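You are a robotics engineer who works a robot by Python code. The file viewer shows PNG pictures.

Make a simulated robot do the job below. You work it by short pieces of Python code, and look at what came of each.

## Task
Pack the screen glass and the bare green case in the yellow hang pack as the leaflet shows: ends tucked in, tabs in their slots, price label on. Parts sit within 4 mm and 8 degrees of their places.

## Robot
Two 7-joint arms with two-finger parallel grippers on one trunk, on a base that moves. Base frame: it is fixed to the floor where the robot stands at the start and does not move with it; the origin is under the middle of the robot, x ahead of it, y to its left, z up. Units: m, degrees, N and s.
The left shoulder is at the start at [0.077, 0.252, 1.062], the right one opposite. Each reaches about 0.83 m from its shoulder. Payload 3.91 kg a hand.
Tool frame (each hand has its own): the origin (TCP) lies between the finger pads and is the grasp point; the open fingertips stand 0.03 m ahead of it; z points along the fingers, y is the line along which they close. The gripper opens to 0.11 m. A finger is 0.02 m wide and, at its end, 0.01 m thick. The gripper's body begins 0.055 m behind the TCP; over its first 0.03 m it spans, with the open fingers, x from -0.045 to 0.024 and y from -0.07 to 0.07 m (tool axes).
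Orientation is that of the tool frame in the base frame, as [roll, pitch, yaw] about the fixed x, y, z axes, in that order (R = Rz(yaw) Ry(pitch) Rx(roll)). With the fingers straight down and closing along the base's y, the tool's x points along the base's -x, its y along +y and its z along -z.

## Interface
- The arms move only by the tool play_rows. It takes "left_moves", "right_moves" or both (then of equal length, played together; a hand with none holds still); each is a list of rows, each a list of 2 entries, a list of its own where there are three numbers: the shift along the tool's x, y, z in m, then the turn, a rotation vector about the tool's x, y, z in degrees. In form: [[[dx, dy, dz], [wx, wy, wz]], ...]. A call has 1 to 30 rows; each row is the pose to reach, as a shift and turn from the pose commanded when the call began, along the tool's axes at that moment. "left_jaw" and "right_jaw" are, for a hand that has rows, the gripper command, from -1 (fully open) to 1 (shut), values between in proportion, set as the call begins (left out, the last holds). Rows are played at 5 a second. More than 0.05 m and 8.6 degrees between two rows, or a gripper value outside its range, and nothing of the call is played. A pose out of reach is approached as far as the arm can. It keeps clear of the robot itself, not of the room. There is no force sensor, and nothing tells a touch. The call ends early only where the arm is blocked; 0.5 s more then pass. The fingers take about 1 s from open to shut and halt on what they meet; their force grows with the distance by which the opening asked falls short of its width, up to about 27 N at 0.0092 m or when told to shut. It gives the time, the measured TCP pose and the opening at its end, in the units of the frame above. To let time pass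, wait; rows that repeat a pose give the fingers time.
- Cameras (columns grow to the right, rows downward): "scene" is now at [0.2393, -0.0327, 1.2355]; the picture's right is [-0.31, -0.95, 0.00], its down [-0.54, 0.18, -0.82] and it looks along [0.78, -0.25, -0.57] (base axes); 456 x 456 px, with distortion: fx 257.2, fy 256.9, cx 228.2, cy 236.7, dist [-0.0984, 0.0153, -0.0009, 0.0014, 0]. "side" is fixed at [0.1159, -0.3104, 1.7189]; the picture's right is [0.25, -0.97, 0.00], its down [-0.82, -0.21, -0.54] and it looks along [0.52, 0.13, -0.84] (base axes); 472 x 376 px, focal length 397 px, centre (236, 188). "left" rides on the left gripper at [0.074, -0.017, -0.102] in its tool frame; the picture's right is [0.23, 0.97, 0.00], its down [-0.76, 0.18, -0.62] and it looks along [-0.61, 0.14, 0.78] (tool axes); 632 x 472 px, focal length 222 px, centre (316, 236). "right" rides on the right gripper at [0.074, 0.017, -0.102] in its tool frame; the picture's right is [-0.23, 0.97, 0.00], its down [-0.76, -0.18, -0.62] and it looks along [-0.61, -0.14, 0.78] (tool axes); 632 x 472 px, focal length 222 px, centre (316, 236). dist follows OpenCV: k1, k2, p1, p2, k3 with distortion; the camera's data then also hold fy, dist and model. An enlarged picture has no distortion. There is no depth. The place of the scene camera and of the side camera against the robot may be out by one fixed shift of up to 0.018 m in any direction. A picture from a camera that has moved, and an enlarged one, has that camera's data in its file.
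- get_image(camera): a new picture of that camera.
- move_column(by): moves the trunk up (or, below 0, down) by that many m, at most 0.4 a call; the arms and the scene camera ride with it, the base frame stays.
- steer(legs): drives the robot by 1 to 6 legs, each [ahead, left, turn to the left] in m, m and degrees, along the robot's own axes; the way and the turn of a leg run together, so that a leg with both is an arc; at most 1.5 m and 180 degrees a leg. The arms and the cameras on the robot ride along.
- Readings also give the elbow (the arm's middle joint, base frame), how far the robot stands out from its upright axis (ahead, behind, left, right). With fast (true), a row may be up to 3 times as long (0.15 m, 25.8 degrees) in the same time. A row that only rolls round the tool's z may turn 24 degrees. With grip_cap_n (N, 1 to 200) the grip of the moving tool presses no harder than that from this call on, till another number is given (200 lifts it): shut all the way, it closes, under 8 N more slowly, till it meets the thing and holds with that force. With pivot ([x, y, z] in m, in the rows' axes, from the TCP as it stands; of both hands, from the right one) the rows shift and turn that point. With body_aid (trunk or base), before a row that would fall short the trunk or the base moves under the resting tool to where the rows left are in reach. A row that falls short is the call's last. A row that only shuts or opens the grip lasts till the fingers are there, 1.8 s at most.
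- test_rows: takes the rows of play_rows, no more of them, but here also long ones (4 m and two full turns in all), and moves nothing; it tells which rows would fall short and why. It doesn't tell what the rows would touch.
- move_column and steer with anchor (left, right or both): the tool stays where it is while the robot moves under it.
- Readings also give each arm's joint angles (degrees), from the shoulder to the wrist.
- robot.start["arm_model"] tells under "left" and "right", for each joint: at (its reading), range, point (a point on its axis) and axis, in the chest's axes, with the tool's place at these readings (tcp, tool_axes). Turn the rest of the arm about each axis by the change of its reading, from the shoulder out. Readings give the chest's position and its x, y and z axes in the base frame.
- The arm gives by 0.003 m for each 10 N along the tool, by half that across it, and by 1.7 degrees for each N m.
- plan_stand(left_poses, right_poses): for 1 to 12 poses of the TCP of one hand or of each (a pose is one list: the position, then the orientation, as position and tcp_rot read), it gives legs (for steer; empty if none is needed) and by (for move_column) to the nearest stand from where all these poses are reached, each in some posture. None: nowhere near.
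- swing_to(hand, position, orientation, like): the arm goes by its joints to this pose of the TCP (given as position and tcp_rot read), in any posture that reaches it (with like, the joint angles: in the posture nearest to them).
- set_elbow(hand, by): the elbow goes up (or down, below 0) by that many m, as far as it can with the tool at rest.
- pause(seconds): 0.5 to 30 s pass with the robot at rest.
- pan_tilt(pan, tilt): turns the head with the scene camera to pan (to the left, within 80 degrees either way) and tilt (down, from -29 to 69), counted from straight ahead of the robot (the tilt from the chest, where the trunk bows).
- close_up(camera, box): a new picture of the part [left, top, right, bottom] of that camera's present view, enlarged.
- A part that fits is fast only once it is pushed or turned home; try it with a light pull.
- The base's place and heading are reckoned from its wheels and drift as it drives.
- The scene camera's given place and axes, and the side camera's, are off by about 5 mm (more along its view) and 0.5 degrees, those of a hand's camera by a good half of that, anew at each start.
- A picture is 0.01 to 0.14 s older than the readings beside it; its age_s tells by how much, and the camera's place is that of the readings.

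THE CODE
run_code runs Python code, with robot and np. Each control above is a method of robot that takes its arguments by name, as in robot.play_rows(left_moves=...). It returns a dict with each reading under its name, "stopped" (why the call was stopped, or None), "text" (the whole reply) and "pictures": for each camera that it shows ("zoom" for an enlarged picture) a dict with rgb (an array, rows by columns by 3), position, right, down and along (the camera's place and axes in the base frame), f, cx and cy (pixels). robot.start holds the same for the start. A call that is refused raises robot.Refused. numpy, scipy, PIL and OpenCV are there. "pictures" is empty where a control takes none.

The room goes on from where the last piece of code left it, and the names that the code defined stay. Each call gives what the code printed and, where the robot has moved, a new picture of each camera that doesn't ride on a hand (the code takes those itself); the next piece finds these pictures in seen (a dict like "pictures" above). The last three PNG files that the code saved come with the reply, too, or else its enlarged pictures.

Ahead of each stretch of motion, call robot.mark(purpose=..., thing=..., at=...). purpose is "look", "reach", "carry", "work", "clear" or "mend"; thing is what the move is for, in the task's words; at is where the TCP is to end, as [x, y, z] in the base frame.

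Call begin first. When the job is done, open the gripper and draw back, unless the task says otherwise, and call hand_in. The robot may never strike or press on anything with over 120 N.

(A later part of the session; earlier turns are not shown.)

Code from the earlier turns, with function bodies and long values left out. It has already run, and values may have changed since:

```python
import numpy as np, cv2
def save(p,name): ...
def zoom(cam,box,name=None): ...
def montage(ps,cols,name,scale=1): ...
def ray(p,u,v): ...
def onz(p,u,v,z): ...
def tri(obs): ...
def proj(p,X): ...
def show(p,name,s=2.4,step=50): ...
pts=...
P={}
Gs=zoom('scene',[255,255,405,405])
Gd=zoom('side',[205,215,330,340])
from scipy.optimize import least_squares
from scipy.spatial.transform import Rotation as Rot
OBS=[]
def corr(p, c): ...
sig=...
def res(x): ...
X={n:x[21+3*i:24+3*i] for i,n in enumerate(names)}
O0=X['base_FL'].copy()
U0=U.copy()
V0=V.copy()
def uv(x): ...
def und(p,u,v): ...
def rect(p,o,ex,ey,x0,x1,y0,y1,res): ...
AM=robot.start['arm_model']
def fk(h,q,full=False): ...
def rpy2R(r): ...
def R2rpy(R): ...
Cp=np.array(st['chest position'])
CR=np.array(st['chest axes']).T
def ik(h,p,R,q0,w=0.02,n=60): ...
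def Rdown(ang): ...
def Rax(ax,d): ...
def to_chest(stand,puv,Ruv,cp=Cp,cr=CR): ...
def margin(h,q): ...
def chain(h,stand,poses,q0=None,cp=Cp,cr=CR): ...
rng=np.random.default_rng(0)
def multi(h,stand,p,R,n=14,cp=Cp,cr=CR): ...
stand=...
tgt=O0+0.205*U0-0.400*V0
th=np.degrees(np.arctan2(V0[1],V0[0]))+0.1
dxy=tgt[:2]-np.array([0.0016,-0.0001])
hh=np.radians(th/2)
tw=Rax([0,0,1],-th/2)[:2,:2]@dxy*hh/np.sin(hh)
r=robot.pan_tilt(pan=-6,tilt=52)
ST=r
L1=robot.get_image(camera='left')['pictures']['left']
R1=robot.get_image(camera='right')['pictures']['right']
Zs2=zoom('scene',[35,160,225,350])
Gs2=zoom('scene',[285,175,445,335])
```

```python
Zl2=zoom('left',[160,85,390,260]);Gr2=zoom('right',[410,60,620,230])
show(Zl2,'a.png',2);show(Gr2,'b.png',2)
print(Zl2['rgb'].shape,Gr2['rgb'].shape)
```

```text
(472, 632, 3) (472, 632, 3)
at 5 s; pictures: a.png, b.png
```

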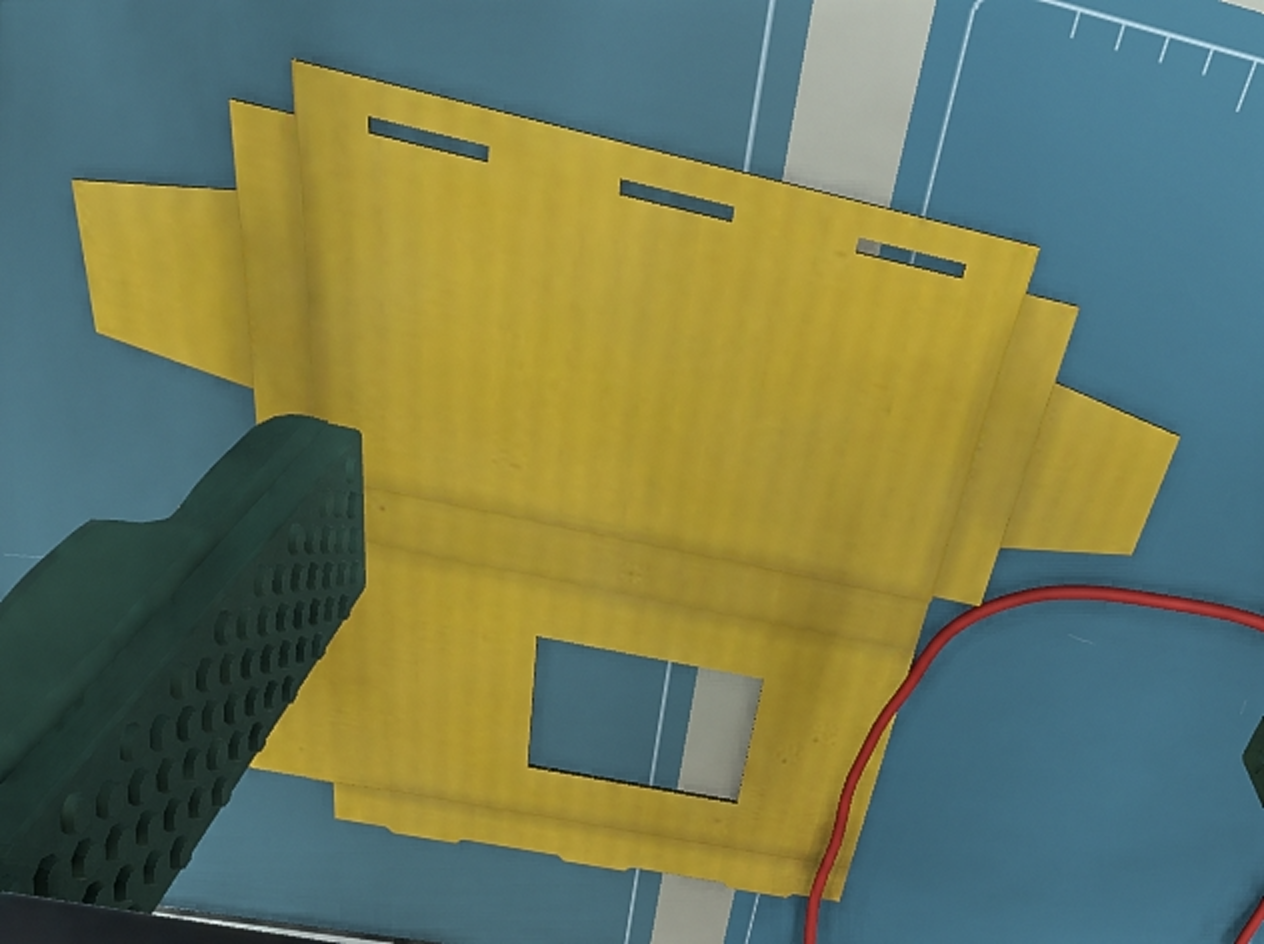

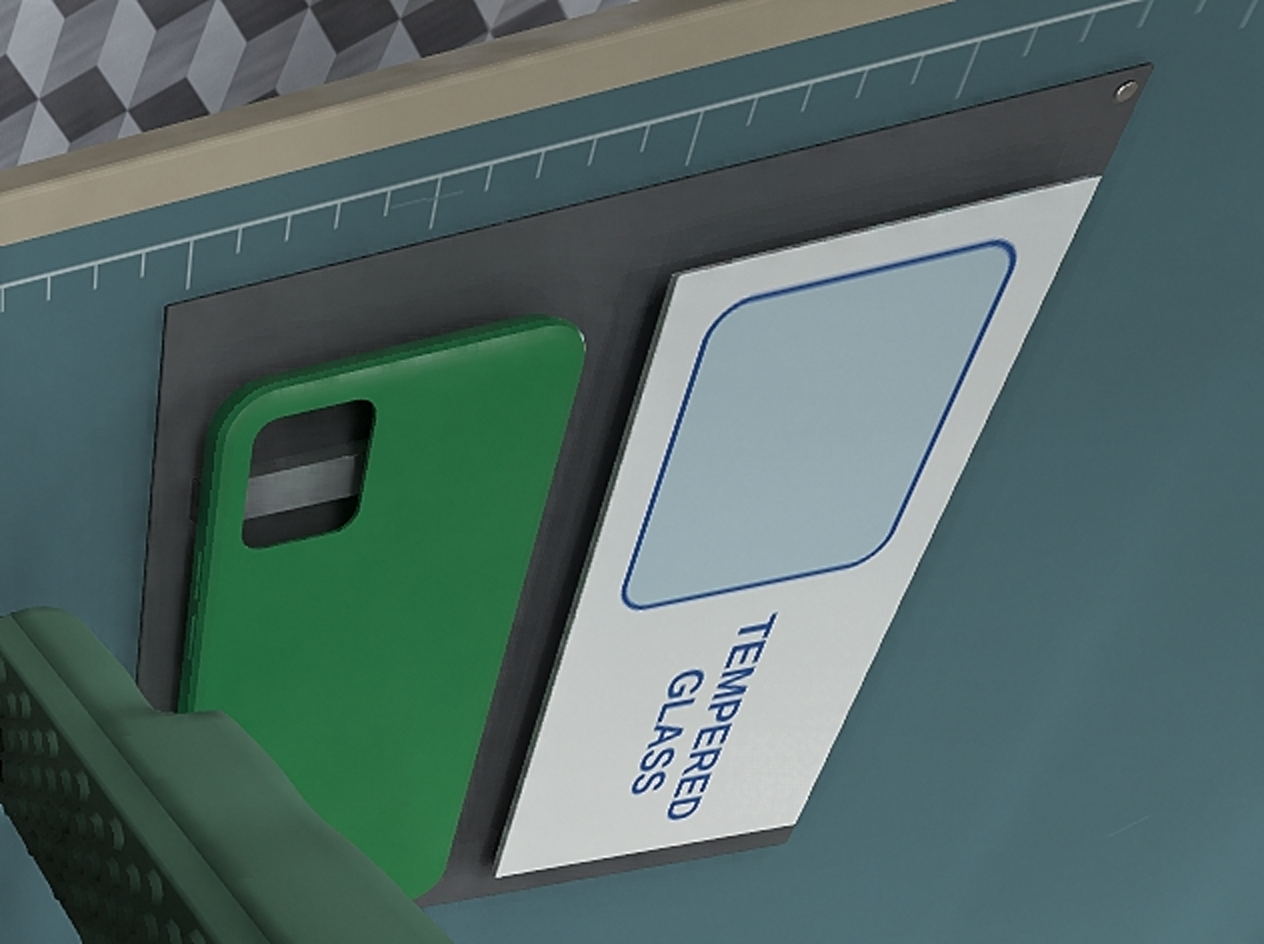

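```python
FT={}
for h,bs,qs in (('right',([170,190,290,300],[380,155,500,265]),(((405,86),(464,193)),((162,88),(161,218)))),('left',([140,150,260,260],[375,190,495,300]),(((506,77),(511,229)),((205,64),(139,184))))):
    Pt=np.array(ST[h+'_position']);Rt=rpy2R(ST[h+'_tcp_rot']);g=ST[h+'_finger_gap']
    FT[h]=[]
    for b,q,sy in zip(bs,qs,(-1,1)):
        p=zoom(h,b)
        for (a,c),sx in zip(q,(1,-1)):
            o,d=ray(p,a/1.2,c/1.2);o=Rt.T@(o-Pt);d=Rt.T@d
            print(h,sy,sx,o,o+d*(sy*g/2-o[1])/d[1],o+d*(0.03-o[2])/d[2])
            FT[h].append((p,a/1.2,c/1.2,sx,sy,Pt,Rt,g))
n2={
'base_FL':((209,877),(1040,249)),'base_FR':((887,807),(293,60)),'wallR_F':((939,765),(230,100)),'wallR_B':((934,512),None),
'flapR_F':((1070,669),(73,181)),'flapR_B':((1061,568),(96,331)),'flapRroot_F':((938,703),(236,190)),'flapRroot_B':((936,562),(255,388)),
'wallL_F':((166,843),(1078,309)),'wallL_B':((258,573),(981,606)),'flapL_F':((52,769),(1180,437)),'flapL_B':((98,658),(1132,555)),
'flapLroot_F':((189,777),(1057,383)),'flapLroot_B':((237,627),(1001,548)),'hang_F':((1005,456),None),'hang_B':((994,263),None),
'fw_R':((890,240),(335,819)),'fw_Rroot':((890,270),(333,783)),'win_FL':((477,454),(764,679)),'win_BL':((505,340),(738,803)),'win_BR':((710,324),(528,767)),'win_FR':((696,435),(537,636)),
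'spine_R0':((888,516),None),'spine_R1':((888,471),None),'spine_L0':((308,568),(933,597)),'base_Rn':((887,770),(295,114)),'base_Ln':((222,838),(1027,295)),
'slot1a':((280,844),(965,265)),'slot1b':((390,821),(856,252)),'slot3a':((724,799),(488,147)),'slot3b':((826,777),(368,132)),'fw_L':((400,278),(838,901))}
g2={'pl_FL':((288,891),(1153,66)),'pl_FR':((1100,802),(168,307)),'pl_BL':((56,268),(787,843)),'pl_BR':((680,216),None),'scr_FL':((300,872),(1126,92)),
'gl_FL':((325,797),(1102,178)),'gl_FR':((663,762),(679,275)),'gl_BL':((117,279),(795,825)),'gl_BR':((388,257),(497,877))}
OB=[(n,ck,0,p,u,v) for n,ck,p,u,v in OBS]
for k,(a,b) in n2.items():
    if a: OB.append((k,'scene',1,Zs2,a[0]/2.5,a[1]/2.5))
    if b: OB.append((k,'left',1,Zl2,b[0]/2,b[1]/2))
for k,(a,b) in g2.items():
    if a: OB.append((k,'scene',1,Gs2,a[0]/2.5,a[1]/2.5))
    if b: OB.append((k,'right',1,Gr2,b[0]/2,b[1]/2))
X['fw_L']=P['fw_L']
def bundle(OB,X,useft=True,verbose=True):
    names=sorted(set(o[0] for o in OB));cams=['scene','side','right','left']
    sg=dict(sig);sg['left']=sig['right']
    NP=24+3+3+3+3
    c0=np.array([0.6,-0.1,0])
    def campic(x,ck,ep,p):
        q=corr(p,x[6*cams.index(ck):6*cams.index(ck)+6])
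        if ck=='scene' and ep==0: q['position']=q['position']+x[27:30]
        if ep==0:
            Rz=Rax([0,0,1],np.degrees(x[26]));q['position']=c0+Rz@(q['position']-c0)+[x[24],x[25],0]
            for k in ('right','down','along'): q[k]=Rz@q[k]
        return q
    groups={}
    for o in OB: groups.setdefault((o[1],o[2],id(o[3])),[]).append(o)
    def res(x):
        XX=x[NP:].reshape(-1,3);r=[]
        for (ck,ep,_),g in groups.items():
            q=campic(x,ck,ep,g[0][3]);idx=[names.index(o[0]) for o in g]
            r+=list(((proj(q,XX[idx])-np.array([o[4:6] for o in g]))/0.5).ravel())
        for i,c in enumerate(cams): r+=list(x[6*i:6*i+6]/sg[c])
        r+=list(x[24:27]/[.02,.02,.03])+list(x[27:30]/.006)
        for i,n in enumerate(names):
            if n in pts: r.append((XX[i,2]-x[30])/0.0002)
            elif n.startswith('gl'): r.append((XX[i,2]-x[31])/0.0002)
            elif n.startswith('pl'): r.append((XX[i,2]-x[32])/0.0002)
        r+=list((x[33:36]-[0.0,0.0095,0.03])/[.0005,.001,.0007])
        if useft:
            for h in FT:
                for p,a,c,sx,sy,Pt,Rt,g in FT[h]:
                    r+=list((proj(campic(x,h,1,p),Pt+Rt@[x[33]+sx*x[34],sy*g/2,x[35]])-[a,c])/3.)
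        return np.array(r)
    x0=np.concatenate([np.zeros(30),[.853,.864,.853,0,.0095,.03]]+[X[n] for n in names])
    s=least_squares(res,x0,loss='soft_l1',x_scale=0.001);x=s.x
    sd=np.sqrt(np.diag(np.linalg.inv(s.jac.T@s.jac)))
    C={c:x[6*i:6*i+6] for i,c in enumerate(cams)}
    if verbose:
        print('cost',s.cost,len(s.fun),'odo',x[24:27],x[27:30],'z',x[30:33],sd[30:33],'tip',x[33:36],'sd pt',sd[NP:NP+3])
        for i,c in enumerate(cams): print(c,C[c][:3],np.degrees(C[c][3:]),sd[6*i:6*i+3])
    return C,{n:x[NP+3*i:NP+3*i+3] for i,n in enumerate(names)},x
C1,X1,x1=bundle(OB,X)
d=X1['base_FR']-X1['base_FL'];d[2]=0;U=d/np.linalg.norm(d);V=np.array([-U[1],U[0],0]);print(X1['base_FL'],np.degrees(np.arctan2(V[1],V[0])))
for n in X1: print(n,np.round([(X1[n]-X1['base_FL'])@U*1000,(X1[n]-X1['base_FL'])@V*1000],1),end='; ')
```

```text
right -1 1 [ 0.0743  0.0173 -0.1008] [ 0.0095 -0.0549  0.0312] [ 0.0101 -0.0543  0.03  ]
right -1 -1 [ 0.0743  0.0173 -0.1008] [-0.0092 -0.0549  0.0318] [-0.008  -0.0539  0.03  ]
right 1 1 [ 0.0743  0.0173 -0.1008] [0.0086 0.0549 0.0337] [0.0104 0.0539 0.03  ]
right 1 -1 [ 0.0743  0.0173 -0.1008] [-0.01    0.0549  0.0342] [-0.0074  0.0538  0.03  ]
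left -1 1 [ 0.0741 -0.0165 -0.1018] [ 0.0194 -0.0549  0.0166] [ 0.0132 -0.0592  0.03  ]
left -1 -1 [ 0.0741 -0.0165 -0.1018] [ 0.0008 -0.0549  0.0172] [-0.0071 -0.059   0.03  ]
left 1 1 [ 0.0741 -0.0165 -0.1018] [0.0151 0.0549 0.0272] [0.0138 0.0564 0.03  ]
left 1 -1 [ 0.0741 -0.0165 -0.1018] [-0.0047  0.0549  0.0276] [-0.0061  0.0562  0.03  ]
cost 74.15606333539948 459 odo [-0.0014 -0.0038 -0.0005] [-0.004   0.0007 -0.0024] z [0.8592 0.8701 0.8593] [0.0009 0.0009 0.001 ] tip [0.0001 0.0094 0.03  ] sd pt [0.0008 0.0006 0.001 ]
scene [ 0.0063 -0.0016  0.0087] [0.2154 0.054  0.1851] [0.0007 0.0008 0.0008]
side [0.0061 0.0004 0.0086] [ 0.2585 -0.2656  0.0825] [0.0018 0.0022 0.0013]
right [ 0.      0.0016 -0.0017] [ 0.2147  0.1125 -0.0689] [0.0003 0.0007 0.0008]
left [0.0005 0.0009 0.0092] [-0.2914 -0.0335  0.1728] [0.0005 0.0007 0.0008]
[0.7223 0.0911 0.8592] -42.347363002794175
base_FL [0. 0.]; base_FR [167.2  -0. ]; base_Ln [-0.1 10.4]; base_Rn [167.5  10.2]; flapL_B [-49.5  68.5]; flapL_F [-49.4  34.7]; flapLroot_B [-14.   74.6]; flapLroot_F [-14.   28.7]; flapR_B [216.9  68.8]; flapR_F [216.9  35.2]; flapRroot_B [181.1  75. ]; flapRroot_F [181.3  29. ]; fw_L [  1.  212.3]; fw_R [166.6 212.8]; fw_Rroot [166.9 198.5]; gl_BL [387.3 139.6]; gl_BR [464.8 139.5]; gl_FL [387.3 -17.8]; gl_FR [465.  -17.8]; hang_B [202.6 197.5]; hang_F [202.4 112.1]; pl_BL [376.3 155.5]; pl_BR [566.  156.3]; pl_FL [376.6 -33.8]; pl_FR [566.  -33.3]; scr_BR [561.5 153. ]; scr_FL [380.2 -30.1]; slot1a [15.6  7.1]; slot1b [41.5 10.3]; slot3a [125.8   7.1]; slot3b [151.7  10.2]; spine_L0 [ 0.3 93. ]; spine_R0 [167.3  94.2]; spine_R1 [166.9 110.2]; wallL_B [-13.6  93. ]; wallL_F [-13.3  10.6]; wallR_B [180.6  93. ]; wallR_F [180.9  10.7]; win_BL [ 41.6 178.6]; win_BR [107.3 178.3]; win_FL [ 41.6 130.8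]; win_FR [107.6 130.7];
at 5 s; pictures: 068_zoom.png, 069_zoom.png, 070_zoom.png
```

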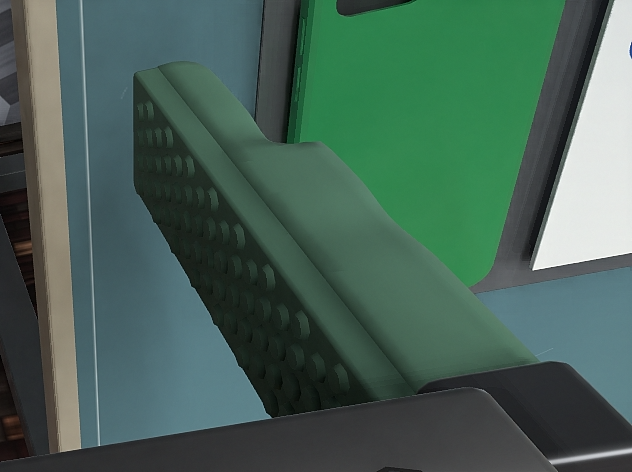

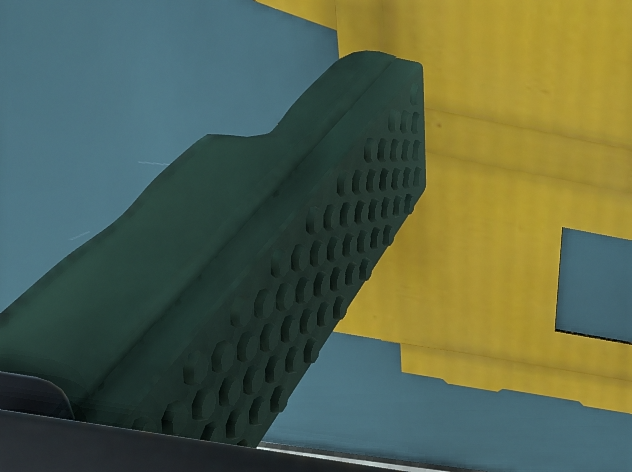

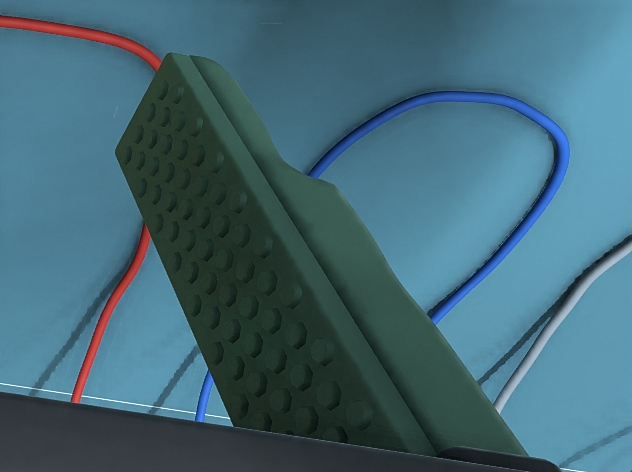

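```python
CAL={k:v.copy() for k,v in C1.items()}
WO=X1['base_FL'].copy();WO[2]=x1[30];WB=np.stack([U,V,[0,0,1.]],1)
def W(p): return WO+WB@(np.asarray(p,float)/1000)
def Wi(x): return (np.asarray(x,float)-WO)@WB*1000
def WR(R): return WB@R
def cam(p,ck):
    # calibrated picture in working axes (mm)
    q=corr(p,CAL[ck]);q['position']=Wi(q['position'])
    for k in ('right','down','along'): q[k]=WB.T@q[k]
    return q
def zc(ck,box): return cam(zoom(ck,[float(b) for b in box]),ck)
def look(ck,center,half):
    # enlarged calibrated picture round a working point
    p0=robot.get_image(camera=ck)['pictures'][ck];p=cam(p0,ck)
    c=np.array(center,float);d=c-p['position'];z=d@p['along'];xy=np.array([d@p['right'],d@p['down']])/z
    if 'dist' in p0:
        r2=xy@xy;xy=xy*(1+p0['dist'][0]*r2+p0['dist'][1]*r2*r2)
    u,v=p['cx']+p['f']*xy[0],p['cy']+p['f']*xy[1];H,Wd=p0['rgb'].shape[:2]
    hy=min(max(half*p['f']/z,H/12),H/2);hx=hy*Wd/H
    u=np.clip(u,hx,Wd-hx);v=np.clip(v,hy,H-hy)
    return zc(ck,[u-hx,v-hy,u+hx,v+hy])
def meas(r,h): return Wi(r[h+'_position']),WB.T@rpy2R(r[h+'_tcp_rot'])
def chest(r): return np.array(r['chest position']),np.array(r['chest axes']).T
def ikw(h,p,R,q0,r=None):
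    cp,cr=chest(r or ST);return ik(h,cr.T@(W(p)-cp),cr.T@WR(R),q0)
def chainw(h,poses,q0):
    q=np.array(q0,float)
    for nm,p,R in poses:
        q,e=ikw(h,p,R,q);cp,cr=chest(ST)
        print(f'{h} {nm:10s}',np.round(q),'err %.4f'%e,'marg %.0f'%margin(h,q),'elbow',np.round(Wi(cp+cr@fk(h,q,True)[2][3])))
print('robot',Wi([*ST['robot x, y, heading'][:2],0]),meas(ST,'left')[0],meas(ST,'right')[0])
LP=[('pre',(-33,52,100),Rdown(180)),('flap',(-33,52,29),Rdown(180)),('flapin',(60,52,60),Rdown(180)),('hold',(80,52,45),Rdown(180)),('holdtilt',(70,52,45),Rax([0,1,0],-25)@Rdown(180)),('mid',(125,52,50),Rdown(180))]
chainw('left',LP,[128,57,-95,119,-87,89,152]);chainw('left',LP,[128,57,-95,119,93,-89,-28])
RP=[('pre',(426,61,110),Rdown(90)),('glass',(426,61,37),Rdown(90)),('place',(135,52,32),Rdown(0)),('case',(520,62,38),Rdown(90)),('flap',(245,52,30),Rdown(0)),('hang',(230,157,30),Rdown(0)),('hang60',(230,100,70),Rax([1,0,0],60)@Rdown(0)),('label',(565,260,105),Rdown(90)),('labelpl',(180,30,48),Rdown(90))]
chainw('right',RP,[130,42,-96,115,94,-87,-107])
```

```text
robot [ 205.1472 -393.2414 -859.2194] [ 44.0038   7.8683 204.7806] [710.4873 -43.4674 204.9806]
left pre        [141.  54. -97. 118. -76.  92. 155.] err 0.0000 marg 17 elbow [-298. -106.  271.]
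left flap       [130.  54. -97. 121. -86.  87. 156.] err 0.0000 marg 16 elbow [-301. -101.  230.]
left flapin     [ 140.   38. -102.  117.  -78.   83.  166.] err 0.0000 marg 6 elbow [-230.  -48.  283.]
left hold       [ 139.   34. -104.  116.  -79.   80.  169.] err 0.0000 marg 3 elbow [-212.  -37.  282.]
left holdtilt   [129.  51. -95. 120. -77.  64. 157.] err 0.0000 marg 15 elbow [-287.  -85.  228.]
left mid        [ 144.   26. -108.  112.  -74.   75.  171.] err 0.0000 marg 1 elbow [-166.  -23.  310.]
left pre        [137.  54. -92. 119. 103. -95. -25.] err 0.0000 marg 20 elbow [-298. -103.  259.]
left flap       [128.  55. -94. 121.  93. -89. -24.] err 0.0000 marg 23 elbow [-302. -100.  223.]
left flapin     [133.  39. -94. 117.  99. -89. -12.] err 0.0000 marg 26 elbow [-234.  -43.  252.]
left hold       [131.  36. -95. 116.  97. -87. -10.] err 0.0000 marg 28 elbow [-217.  -32.  246.]
left holdtilt   [117.  51. -81. 120.  98. -73. -21.] err 0.0000 marg 24 elbow [-286.  -83.  185.]
left mid        [132.  28. -94. 112.  98. -87.  -7.] err 0.0000 marg 28 elbow [-177.  -12.  252.]
right pre        [ 138.   50.  -92.  116.  104.  -95. -114.] err 0.0000 marg 20 elbow [693. -90. 266.]
right glass      [ 129.   51.  -94.  118.   94.  -89. -113.] err 0.0000 marg 26 elbow [697. -87. 229.]
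right place      [129.   2. -95.  92.  97. -85.  -2.] err 0.0000 marg 25 elbow [441.  14. 242.]
right case       [ 127.   65.  -92.  117.   93.  -92. -128.] err 0.0000 marg 23 elbow [ 745. -150.  218.]
right flap       [130.  21. -95. 108.  96. -85.  -4.] err 0.0000 marg 30 elbow [549.   1. 241.]
right hang       [128.  13. -95.  81.  96. -87. -23.] err 0.0000 marg 28 elbow [502.  12. 234.]
right hang60     [ 135.   15. -108.  127.   36.  -96.   27.] err 0.0000 marg 17 elbow [513.   6. 266.]
right label      [ 133.   37.  -95.   55.   96.  -97. -162.] err 0.0000 marg 10 elbow [632. -39. 256.]
right labelpl    [132.  10. -94. 103.  99. -86. -88.] err 0.0000 marg 29 elbow [488.  11. 256.]
at 5 s; pictures: none, as the robot has not moved
```

```python
CMD={}
def mark(purpose,thing,p): robot.mark(purpose=purpose,thing=thing,at=[round(float(v),4) for v in W(p)])
def status(r,hs=('left','right')):
    global ST
    ST=r
    if r['stopped']: print('STOPPED',r['stopped'])
    for h in hs:
        p,R=meas(r,h)
        s=f"{h}: {np.round(p,1)} gap {r[h+'_finger_gap']*1000:.1f}"
        if h in CMD: s+=f" dcmd {np.round(p-CMD[h][0],1)} drot {np.round(Rot.from_matrix(R@CMD[h][1].T).as_rotvec(degrees=True),1)}"
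        print(s,'q',np.round(r[h+'_joint angles']))
    print('t',r['time'],'chest',r['chest position'])
def swing(h,p,R,like):
    r=robot.swing_to(hand=h,position=[float(v) for v in W(p)],orientation=[float(v) for v in R2rpy(WR(R))],like=[float(v) for v in like])
    CMD[h]=(np.array(p,float),R.copy());status(r);return r
mark('reach','yellow hang pack (left end flap)',(-33,52,120))
try:
    r=swing('left',(-33,52,120),Rdown(180),[138,54,-92,119,103,-95,-25]);print(r['text'][:300])
except robot.Refused as e: print('refused',e)
```

```text
left: [-34.1  52.3 119. ] gap 109.8 dcmd [-1.1  0.3 -1. ] drot [ 0.1 -0.3  0.1] q [138.  54. -91. 118. 104. -96. -25.]
right: [710.5 -43.5 205. ] gap 109.9 q [  57.  109.   -6.  110.  114. -102.   17.]
t 10.5 chest [0.338, 0.1663, 1.0788]
time: 10.5
left_position: [0.784, 0.0811, 0.9782]
left_tcp_rot: [179.9, 0.3, 47.8]
left_finger_gap: 0.1098
left_joint angles: [137.7, 53.5, -90.8, 117.6, 104.0, -95.9, -24.9]
left_elbow: [0.8475, 0.3798, 1.1285]
right_position: [0.2116, -0.4047, 1.0642]
right_tcp_rot: [-180.0, 0.1, 137.4]
right_fing
at 11 s; pictures: scene, side
```

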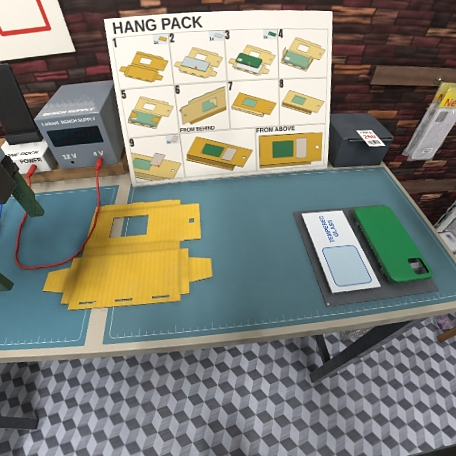

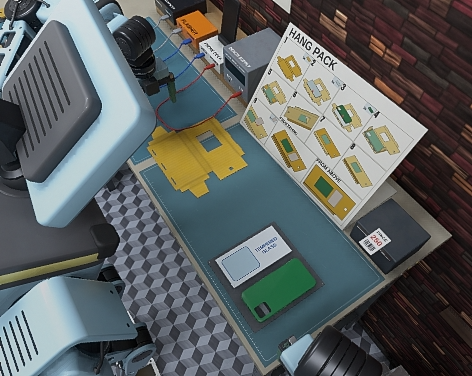

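```python
mark('reach','screen glass',(426,55,115))
try:
    r=swing('right',(426,55,115),Rdown(90),[138,50,-92,116,104,-95,-114])
except robot.Refused as e: print('refused',e)
L2=robot.get_image(camera='left')['pictures']['left'];R2=robot.get_image(camera='right')['pictures']['right']
montage([L2,R2],1,'a.png',1.4)
```

```text
left: [-33.8  52.6 119.6] gap 109.8 dcmd [-0.8  0.6 -0.4] drot [ 0.1 -0.3  0.1] q [137.  53. -90. 118. 104. -96. -25.]
right: [425.6  55.8 115.9] gap 109.9 dcmd [-0.4  0.8  0.9] drot [ 0.1 -0.  -0.1] q [ 135.   51.  -89.  117.  102.  -96. -113.]
t 14.1 chest [0.3363, 0.1668, 1.0802]
at 14 s; pictures: scene, side, a.png
```

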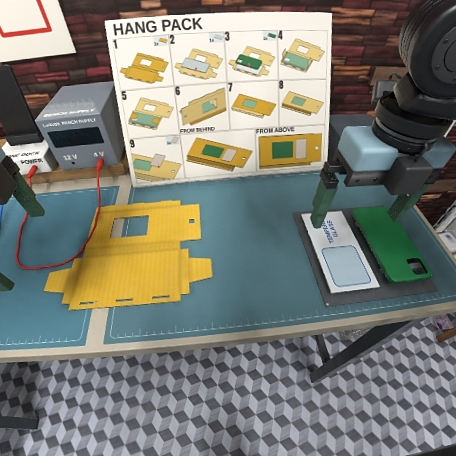

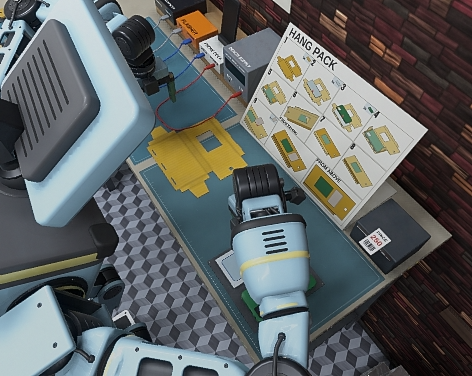

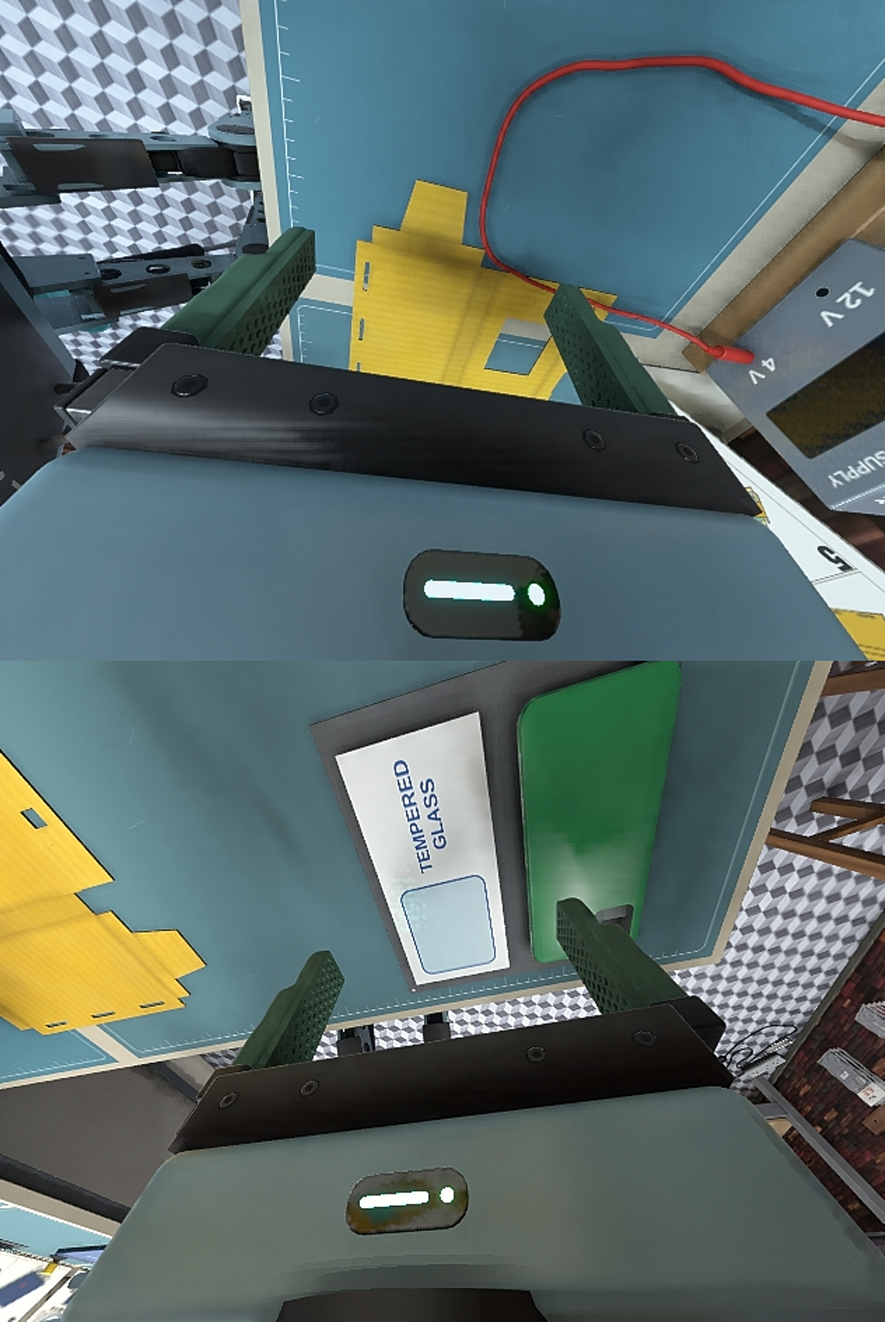

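```python
from scipy.ndimage import map_coordinates
def yel(rgb):
    f=rgb.astype(np.float32);return (f[...,0]+f[...,1])/2-f[...,2]
def red(rgb): return rgb[...,0].astype(np.float32)
def edgepts(p,S,A,B,w=8,n=24,t0=.12,t1=.88,mind=25,sign=1):
    # inside lies to the left of A->B seen from above
    A=np.array(A,float);B=np.array(B,float);d=(B-A);nin=np.cross([0,0,1.],d);nin/=np.linalg.norm(nin)
    sc=0.001 if np.abs(p['position']).max()<5 else 1
    out=[];H,Wd=S.shape;a,b=proj(p,A),proj(p,B);t_=(b-a)/np.linalg.norm(b-a);nn=np.array([-t_[1],t_[0]])
    for t in np.linspace(t0,t1,n):
        M=A+t*d
        if (M-p['position'])@p['along']<=0: continue
        m=proj(p,M)
        if not(w+4<m[0]<Wd-w-4 and w+4<m[1]<H-w-4): continue
        n2=nn if (proj(p,M+nin*sc)-m)@nn<0 else -nn   # outward
        s=np.arange(-w,w+.01,.25)
        pr=np.mean([map_coordinates(S,[m[1]+s*n2[1]+k*t_[1]-.5,m[0]+s*n2[0]+k*t_[0]-.5],order=1) for k in(-1,0,1)],0)*sign
        g=pr[:-6]-pr[6:];i=int(np.argmax(g))
        if g[i]<mind or i<2 or i>len(g)-3: continue
        lo,hi=max(0,i-5),min(len(g),i+6);ww=np.clip(g[lo:hi]-g[i]*.5,0,None)
        out.append(m+n2*(s[3:-3][lo:hi]@ww/ww.sum()))
    return np.array(out)
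def fitline(q,tol=.5):
    if len(q)<6: return None
    best=None
    for i in range(len(q)):
        for j in range(i+3,len(q),2):
            t=q[j]-q[i];t/=np.linalg.norm(t);k=np.abs((q-q[i])@[-t[1],t[0]])<tol
            if best is None or k.sum()>best.sum(): best=k
    if best.sum()<max(6,len(q)*.5): return None
    q=q[best];c=q.mean(0);t=np.linalg.svd(q-c)[2][0];n=np.array([-t[1],t[0]]);return n,n@c
def corner(p,S,A,Cn,B,w=8,mind=25):
    l1=fitline(edgepts(p,S,A,Cn,w,mind=mind));l2=fitline(edgepts(p,S,Cn,B,w,mind=mind))
    if l1 is None or l2 is None: return None
    q=np.linalg.solve(np.array([l1[0],l2[0]]),[l1[1],l2[1]]);H,Wd=S.shape
    if np.linalg.norm(q-proj(p,Cn))>w*1.6 or not(0<q[0]<Wd and 0<q[1]<H): return None
    return q
OUT=['base_FL','base_FR','base_Rn','wallR_F','flapRroot_F','flapR_F','flapR_B','flapRroot_B','wallR_B','spine_R0']
TR=[('base_Ln','base_FL','base_FR')]+[tuple(OUT[i:i+3]) for i in range(len(OUT)-2)]
O2=['spine_L0','wallL_B','flapLroot_B','flapL_B','flapL_F','flapLroot_F','wallL_F','base_Ln','base_FL']
TR+=[tuple(O2[i:i+3]) for i in range(len(O2)-2)]+[('hang_F','hang_B','fw_Rroot'),('hang_B','fw_Rroot','fw_R')]
Wn=['win_FL','win_BL','win_BR','win_FR'];TR+=[(Wn[i-1],Wn[i],Wn[(i+1)%4]) for i in range(4)]
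Gn=['gl_FL','gl_FR','gl_BR','gl_BL'];TG=[(Gn[i-1],Gn[i],Gn[(i+1)%4]) for i in range(4)]
def autoobs(p,ck,T,S,XX,w=8,mind=25):
    q=corr(p,CAL[ck]);o=[]
    for a,c,b in T:
        z=corner(q,S,XX[a],XX[c],XX[b],w,mind)
        if z is not None: o.append((c,ck,1,p,z[0],z[1]))
    print(ck,[(k[0],np.round(np.array(k[4:6])-proj(q,XX[k[0]]),1).tolist()) for k in o]);return o
Zl3=zoom('left',[240,115,430,257]);Zl3b=zoom('left',[290,195,420,292]);Gr3=zoom('right',[200,20,470,245]);Zr3=zoom('right',[0,80,200,280])
new=autoobs(Zl3,'left',TR,yel(Zl3['rgb']),X1)+autoobs(Zl3b,'left',TR[-4:],yel(Zl3b['rgb']),X1)+autoobs(Gr3,'right',TG,red(Gr3['rgb']),X1)+autoobs(Zr3,'right',TR,yel(Zr3['rgb']),X1)
montage([Zl3,Zl3b,Gr3,Zr3],2,'a.png',1.3)
C2,X2,x2=bundle(OB+new,X1)
```

```text
left []
left []
right [('gl_FL', [0.6, 6.8]), ('gl_FR', [-0.5, 6.9])]
right []
cost 77.89838956758774 463 odo [-0.0005 -0.0024 -0.0007] [-0.0042  0.0003 -0.0018] z [0.8599 0.8707 0.8599] [0.0009 0.0009 0.0009] tip [0.0019 0.0095 0.0299] sd pt [0.0005 0.0006 0.0009]
scene [ 0.0062 -0.0004  0.0072] [0.1916 0.0688 0.1935] [0.0007 0.0008 0.0007]
side [0.0055 0.0014 0.0076] [ 0.2238 -0.2825  0.1005] [0.0018 0.0021 0.0014]
right [-0.0003  0.0004 -0.003 ] [ 0.2854  0.1602 -0.0418] [0.0003 0.0006 0.0008]
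left [ 0.001  -0.0002  0.0078] [-0.2489 -0.0494  0.1886] [0.0005 0.0007 0.0008]
at 14 s; pictures: a.png
```

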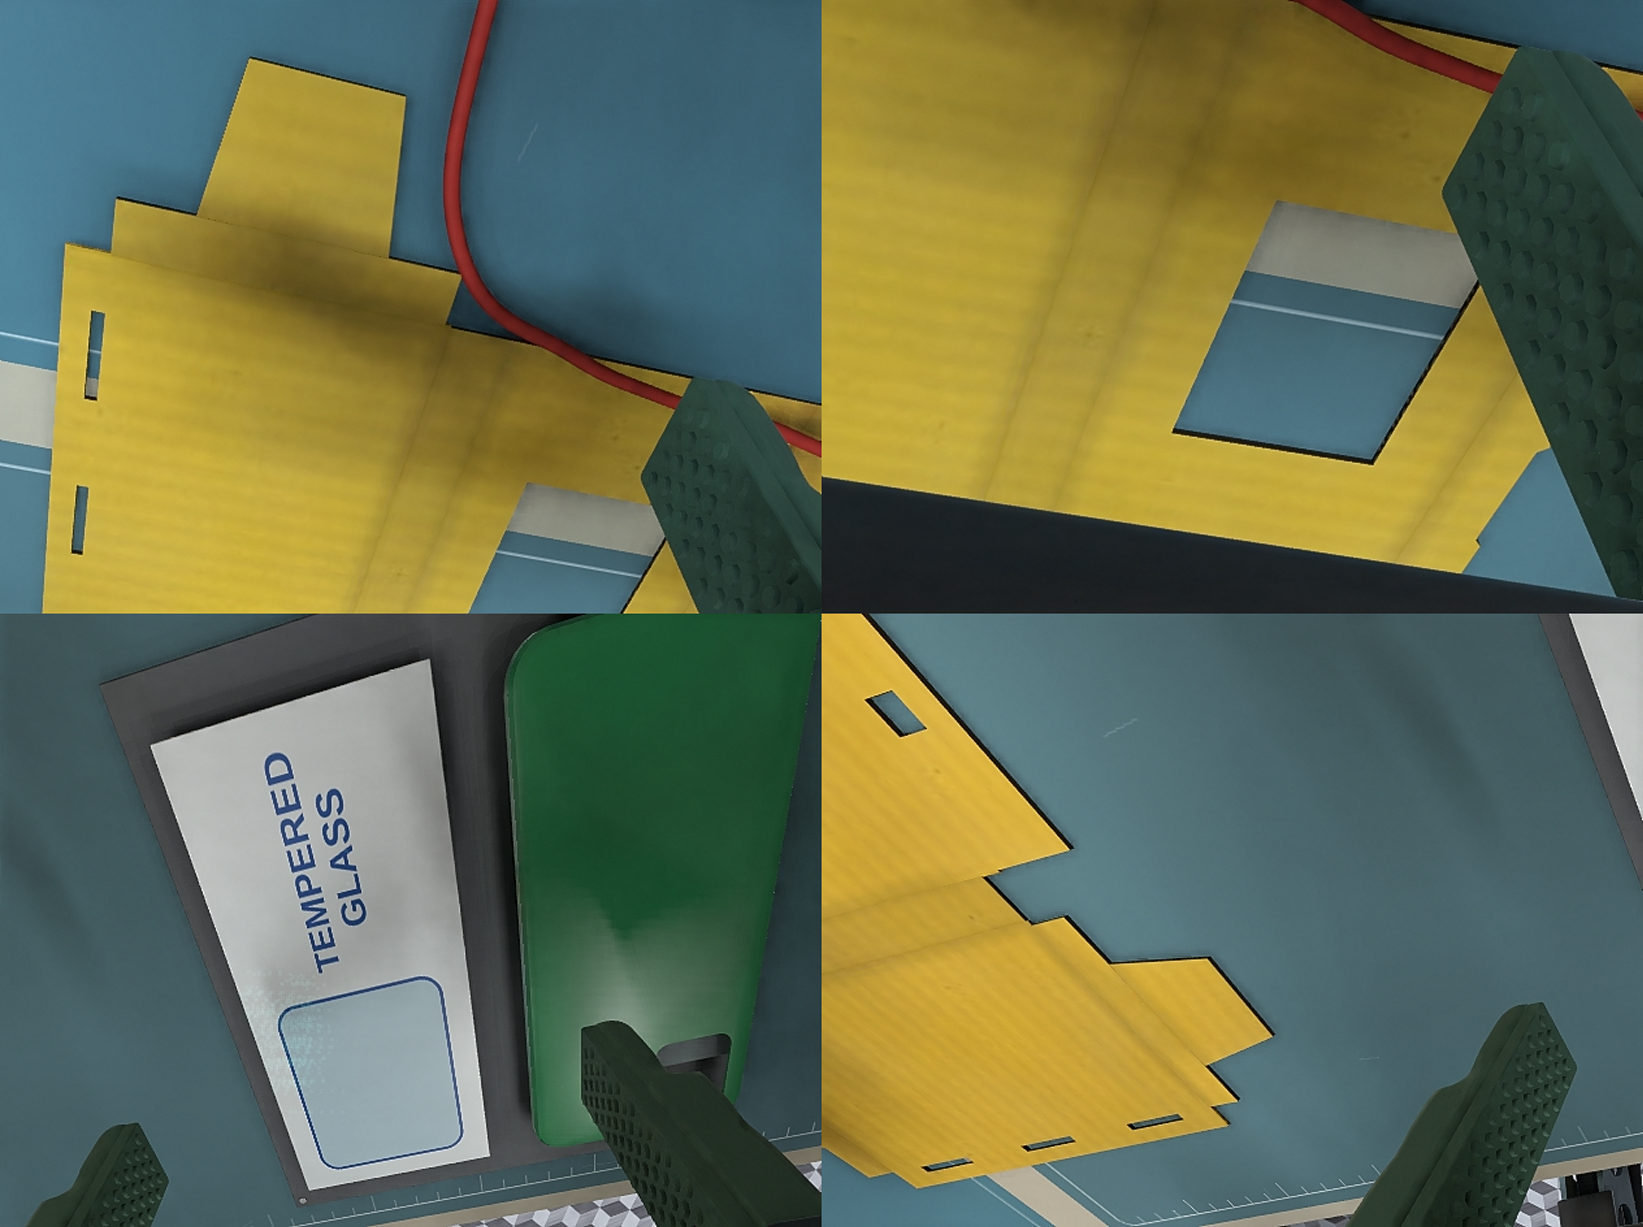

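```python
man=[]
for p,ck,ox,oy,dd in ((Zl3,'left',0,0,dict(flapL_F=(249,60),flapL_B=(406,98),flapLroot_F=(197,217),flapLroot_B=(390,259),wallL_F=(116,200),base_FL=(65,245),base_Ln=(111,253),spine_L0=(447,326),win_FL=(527,483))),
  (Zl3b,'left',821.6,0,dict(win_FL=(1277,200),win_FR=(1172,433),win_BR=(1374,465))),
  (Gr3,'right',0,613.6,dict(gl_BL=(150,745),gl_BR=(430,659),gl_FL=(309,1190),gl_FR=(490,1156),pl_BL=(100,685),scr_FL=(303,1200))),
  (Zr3,'right',821.6,613.6,dict(hang_F=(1070,850),wallR_B=(1065,917),flapRroot_B=(1109,964),flapR_B=(1209,958),flapR_F=(1272,1037),flapRroot_F=(1206,1066),wallR_F=(1238,1102),base_FR=(1227,1126),base_FL=(917,1188),wallL_F=(869,1177)))):
    q=corr(p,CAL[ck])
    for n,(a,b) in dd.items():
        man.append((n,ck,1,p,(a-ox)/1.3,(b-oy)/1.3));print(n,np.round(np.array(man[-1][4:])-proj(q,X1[n]),1),end='; ')
    print()
C2,X2,x2=bundle(OB+man,X1,useft=False)
for h in FT:
    for p,a,c,sx,sy,Pt,Rt,g in FT[h]:
        o,d=ray(corr(p,C2[h]),a,c);o=Rt.T@(o-Pt);d=Rt.T@d
        print(h,sy,sx,o+d*(0.03-o[2])/d[2])
```

```text
flapL_F [-12.3  10.3]; flapL_B [-11.8  10. ]; flapLroot_F [-10.2   9.7]; flapLroot_B [-10.3   9.2]; wallL_F [-11.2   8. ]; base_FL [-11.3   8. ]; base_Ln [-10.4   7. ]; spine_L0 [-9.4  7. ]; win_FL [-12.    5.8]; 
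win_FL [-16.8   7.7]; win_FR [-13.8   5.1]; win_BR [-13.7   5.1]; 
gl_BL [ 1.2 14.2]; gl_BR [-0.9 15.3]; gl_FL [0.6 6.4]; gl_FR [-0.4  6.7]; pl_BL [ 3.1 15. ]; scr_FL [0.6 5.6]; 
hang_F [ 7.5 13.7]; wallR_B [ 6.5 10.6]; flapRroot_B [ 5.  10.6]; flapR_B [5.5 9.7]; flapR_F [3.4 9.9]; flapRroot_F [4.4 8.9]; wallR_F [4.1 9.1]; base_FR [3.  8.2]; base_FL [5.8 7.4]; wallL_F [5.1 7.7]; 
cost 100.24059398987774 499 odo [-0.0006 -0.002   0.0002] [-0.0035 -0.0001 -0.0016] z [0.862  0.8724 0.8618] [0.0023 0.0023 0.0023] tip [-0.      0.0095  0.03  ] sd pt [0.0002 0.0002 0.0023]
scene [ 0.0065 -0.0005  0.0053] [0.2911 0.0131 0.1333] [0.0006 0.0015 0.0019]
side [0.0054 0.0005 0.0053] [ 0.2355 -0.2751  0.0226] [0.0017 0.0023 0.0022]
right [-0.0004  0.0012 -0.0044] [ 0.2274  0.191  -0.0575] [0.0002 0.0015 0.0018]
left [ 0.0002 -0.0004  0.0051] [-0.4094  0.155   0.1269] [0.0005 0.0015 0.0018]
right -1 1 [ 0.0103 -0.0557  0.03  ]
right -1 -1 [-0.0083 -0.0553  0.03  ]
right 1 1 [0.0108 0.0557 0.03  ]
right 1 -1 [-0.0075  0.0556  0.03  ]
left -1 1 [ 0.0115 -0.0564  0.03  ]
left -1 -1 [-0.0082 -0.0563  0.03  ]
left 1 1 [0.0119 0.056  0.03  ]
left 1 -1 [-0.0076  0.0558  0.03  ]
at 14 s; pictures: none, as the robot has not moved
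```

```python
C2,X2,x2=bundle(OB+man,X1,useft=True,verbose=True)
CAL={k:v.copy() for k,v in C2.items()}
XW={n:Wi(v) for n,v in X2.items()}
for n in ['base_FL','base_FR','flapL_F','flapL_B','flapLroot_F','flapLroot_B','gl_FL','gl_FR','gl_BL','gl_BR']: print(n,np.round(XW[n],1))
from scipy.spatial.transform import Slerp
from scipy.interpolate import PchipInterpolator
def jaw(gap): return float(np.clip(1-2*gap/110.,-1,1))
def path(h,wps,step=40,rstep=8,n=None,ease=True,smooth=True):
    # wps: list of (p,R) in working axes; returns dense poses from the commanded pose
    Ps=[CMD[h][0]]+[np.array(w[0],float) for w in wps];Rs=[CMD[h][1]]+[w[1] for w in wps]
    seg=[max(np.linalg.norm(Ps[i+1]-Ps[i])/step,np.degrees(np.linalg.norm(Rot.from_matrix(Rs[i+1]@Rs[i].T).as_rotvec()))/rstep,1e-3) for i in range(len(wps))]
    s=np.concatenate([[0],np.cumsum(seg)])
    fp=PchipInterpolator(s,np.array(Ps)) if smooth and len(wps)>1 else (lambda t:np.stack([np.interp(t,s,np.array(Ps)[:,k]) for k in range(3)],-1))
    fr=Slerp(s,Rot.from_matrix(np.array(Rs)))
    N=n or max(1,int(np.ceil(s[-1]+(1.2 if ease else 0))))
    while True:
        w=np.ones(N)
        if ease and N>=3: w[0]=.55;w[-1]=.35
        if ease and N>=6: w[-2]=.75
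        t=np.clip(np.cumsum(w)/w.sum()*s[-1],0,s[-1]);PP=fp(t);RR=fr(t).as_matrix()
        dp=np.linalg.norm(np.diff(np.vstack([Ps[0],PP]),axis=0),axis=1).max()
        Ra=np.concatenate([[Rs[0]],RR]);dr=max(np.degrees(np.linalg.norm(Rot.from_matrix(Ra[i+1]@Ra[i].T).as_rotvec())) for i in range(N))
        if dp<49 and dr<8.5: break
        N+=1
    return list(zip(PP,RR))
def rows(h,poses):
    p0,R0=CMD[h]
    return [[[float(v) for v in R0.T@(np.array(p)-p0)/1000],[float(v) for v in Rot.from_matrix(R0.T@R).as_rotvec(degrees=True)]] for p,R in poses]
def play(left=None,right=None,lj=None,rj=None,cap=None,quiet=False,**kw):
    a={};D={h:list(v) for h,v in (('left',left),('right',right)) if v is not None}
    N=max(len(v) for v in D.values())
    for h in D:
        D[h]+= [D[h][-1]]*(N-len(D[h]));a[h+'_moves']=rows(h,D[h])
    if lj is not None: a['left_jaw']=lj
    if rj is not None: a['right_jaw']=rj
    if cap is not None: a['grip_cap_n']=cap
    r=robot.play_rows(**a,**kw)
    for h in D: CMD[h]=(np.array(D[h][-1][0],float),D[h][-1][1].copy())
    status(r,tuple(D) if quiet else ('left','right'));return r
def test(h,poses):
    r=robot.test_rows(**{h+'_moves':rows(h,poses)});print(r['text'][:600])
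cab=cam(Zl3,'left')
for q in [(445,180),(449,230),(465,275),(480,300)]: print('cable',np.round(onz(cab,q[0]/1.3,q[1]/1.3,1),1))
```

```text
cost 111.18758947893066 515 odo [-0.0006 -0.002   0.0002] [-0.0041  0.     -0.0017] z [0.8604 0.8707 0.8601] [0.0009 0.0009 0.0009] tip [0.0025 0.0094 0.0298] sd pt [0.0002 0.0002 0.0009]
scene [0.0064 0.0004 0.0067] [0.2852 0.0319 0.1411] [0.0005 0.0007 0.0007]
side [0.0054 0.001  0.0068] [ 0.212  -0.2743  0.0351] [0.0017 0.0019 0.0012]
right [-0.0005  0.0002 -0.0031] [ 0.2397  0.1938 -0.0523] [0.0002 0.0006 0.0007]
left [ 0.0005 -0.0011  0.0066] [-0.3528  0.101   0.1204] [0.0004 0.0007 0.0007]
base_FL [ 0.3 -3.2  1.1]
base_FR [167.1  -2.7   1.2]
flapL_F [-49.1  31.6   1.2]
flapL_B [-49.3  65.5   1.2]
flapLroot_F [-13.5  25.8   1.2]
flapLroot_B [-13.8  71.6   1.2]
gl_FL [386.9 -20.   11.5]
gl_FR [464.7 -20.   11.5]
gl_BL [386.6 137.6  11.4]
gl_BR [464.2 137.8  11.5]
cable [-34.4  79.1   1. ]
cable [-23.5  83.5   1. ]
cable [-13.6  90.7   1. ]
cable [-8.3 96.3  1. ]
at 14 s; pictures: none, as the robot has not moved
```

```python
c0=np.array([0.6,-0.1,0])
def cam0(p,ck,x=None):
    x=x2 if x is None else x
    q=corr(p,CAL[ck])
    if ck=='scene': q['position']=q['position']+x[27:30]
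    Rz=Rax([0,0,1],np.degrees(x[26]));q['position']=Wi(c0+Rz@(q['position']-c0)+[x[24],x[25],0])
    for k in ('right','down','along'): q[k]=WB.T@Rz@q[k]
    return q
def gmask(p,seed):
    f=p['rgb'].astype(float);m=((f[...,1]>1.28*f[...,0]+4)&(f[...,1]>1.22*f[...,2]+2)).astype(np.uint8)
    m=cv2.morphologyEx(m,cv2.MORPH_OPEN,np.ones((3,3)))
    n,lab=cv2.connectedComponents(m);s=proj(p,seed).astype(int);return lab==lab[s[1],s[0]]
def tangents(p,m,angs):
    ys,xs=np.nonzero(m);q=np.stack([xs+.5,ys+.5],1);out=[]
    for a in angs:
        n=np.array([np.cos(a),np.sin(a)]);d=(q@n).max()+.3
        N=n[0]*p['f']*p['right']+n[1]*p['f']*p['down']+(n@[p['cx'],p['cy']]-d)*p['along'];N/=np.linalg.norm(N)
        out.append((N,N@p['position']))
    return out
def supp(x,N):
    cu,cv_,th,Wd,L,r_,z0,z1,f=x;n=N@Rax([0,0,1],th)
    return N@[cu,cv_,(z0+z1)/2]+(Wd/2-r_)*np.abs(n[:,0])+(L/2-r_)*np.abs(n[:,1])+(r_-f)*np.hypot(n[:,0],n[:,1])+((z1-z0)/2-f)*np.abs(n[:,2])+f
angs=np.radians(np.arange(0,360,4));T=[];ms=[]
for p in (cam(Gs2,'scene'),cam0(Gs,'scene'),cam0(Gd,'side')):
    m=gmask(p,np.array([520,90,20.]));T+=tangents(p,m,angs);im=p['rgb'].copy();im[m]=im[m]//2+[120,0,0];ms.append(im)
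p=cam(Gr2,'right');m=gmask(p,np.array([520,60,20.]));T+=tangents(p,m,np.radians(np.arange(200,372,4)));im=p['rgb'].copy();im[m]=im[m]//2+[120,0,0];ms.append(im)
NN=np.array([t[0] for t in T]);DD=np.array([t[1] for t in T])
s=least_squares(lambda x:supp(x,NN)-DD,[520,59,0,77,157,11,9,20,2],loss='soft_l1',f_scale=.3);CASE=s.x;print(np.round(s.x,2),np.abs(s.fun).mean())
montage(ms,2,'a.png')
```

```text
[520.71  59.09   0.08  75.39 155.59  10.9    8.48  18.12   2.37] 0.22227375743255556
at 14 s; pictures: a.png
```

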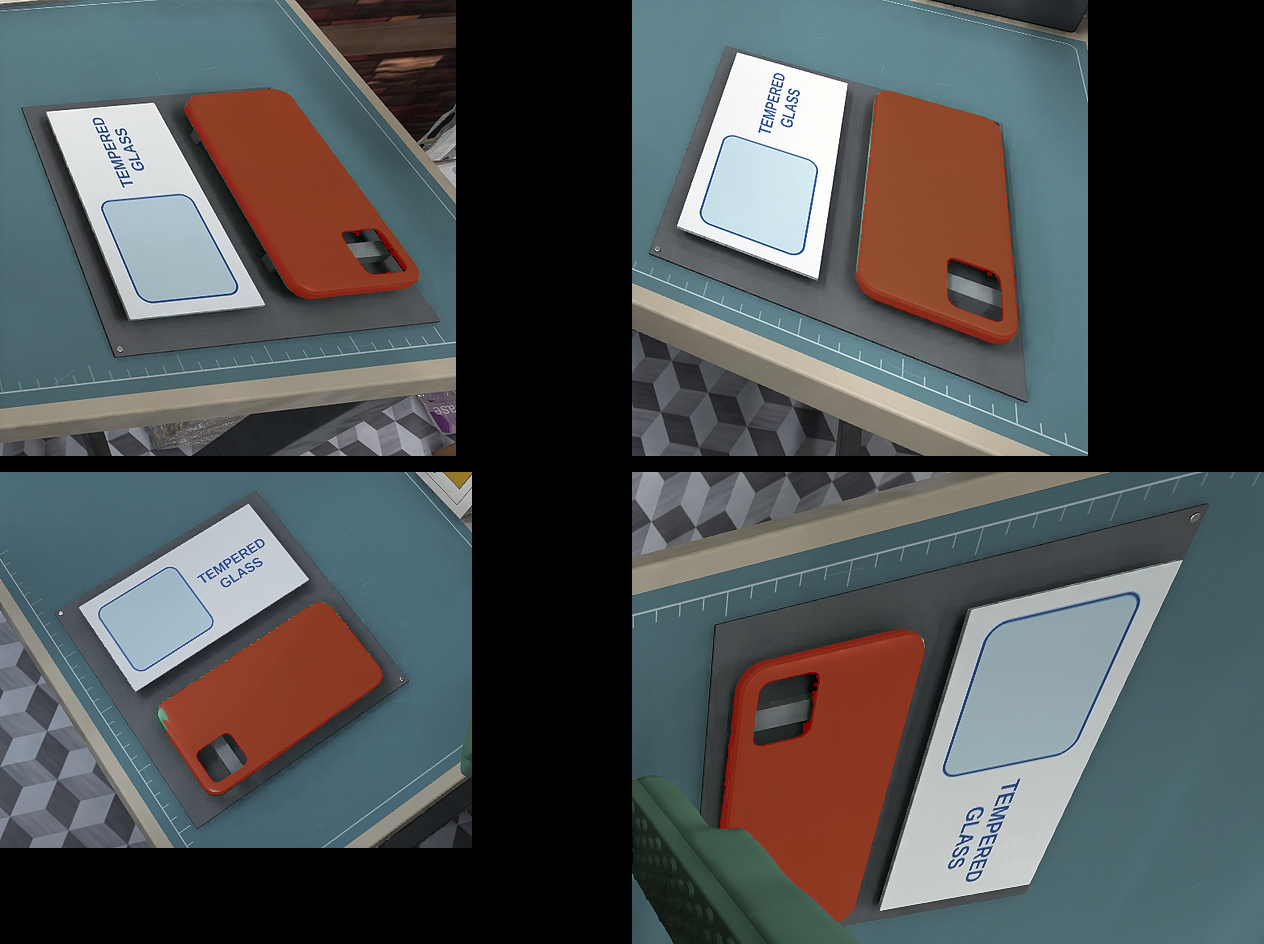

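```python
mark('reach','yellow hang pack (left end flap) and screen glass',(-25,48.6,37))
l=path('left',[((-25,48.6,37),Rdown(180))],n=6);rr=path('right',[((425.6,70,51),Rdown(90))],n=6)
r=play(l,rr,lj=jaw(50),rj=jaw(86))
Zl4=zoom('left',[220,90,440,255]);Gr4=zoom('right',[130,0,480,262])
show(Zl4,'a.png',2);show(Gr4,'b.png',2)
```

```text
left: [-25.4  49.6  38.1] gap 50.5 dcmd [-0.4  1.   1.1] drot [ 0.1 -0.2  0. ] q [127.  54. -95. 121.  93. -88. -23.]
right: [423.6  70.   50.2] gap 86.0 dcmd [-2.  -0.  -0.8] drot [ 0.1 -0.  -0.1] q [ 127.   50.  -92.  116.   94.  -90. -114.]
t 15.8 chest [0.3367, 0.1673, 1.0868]
at 16 s; pictures: scene, side, a.png, b.png
```

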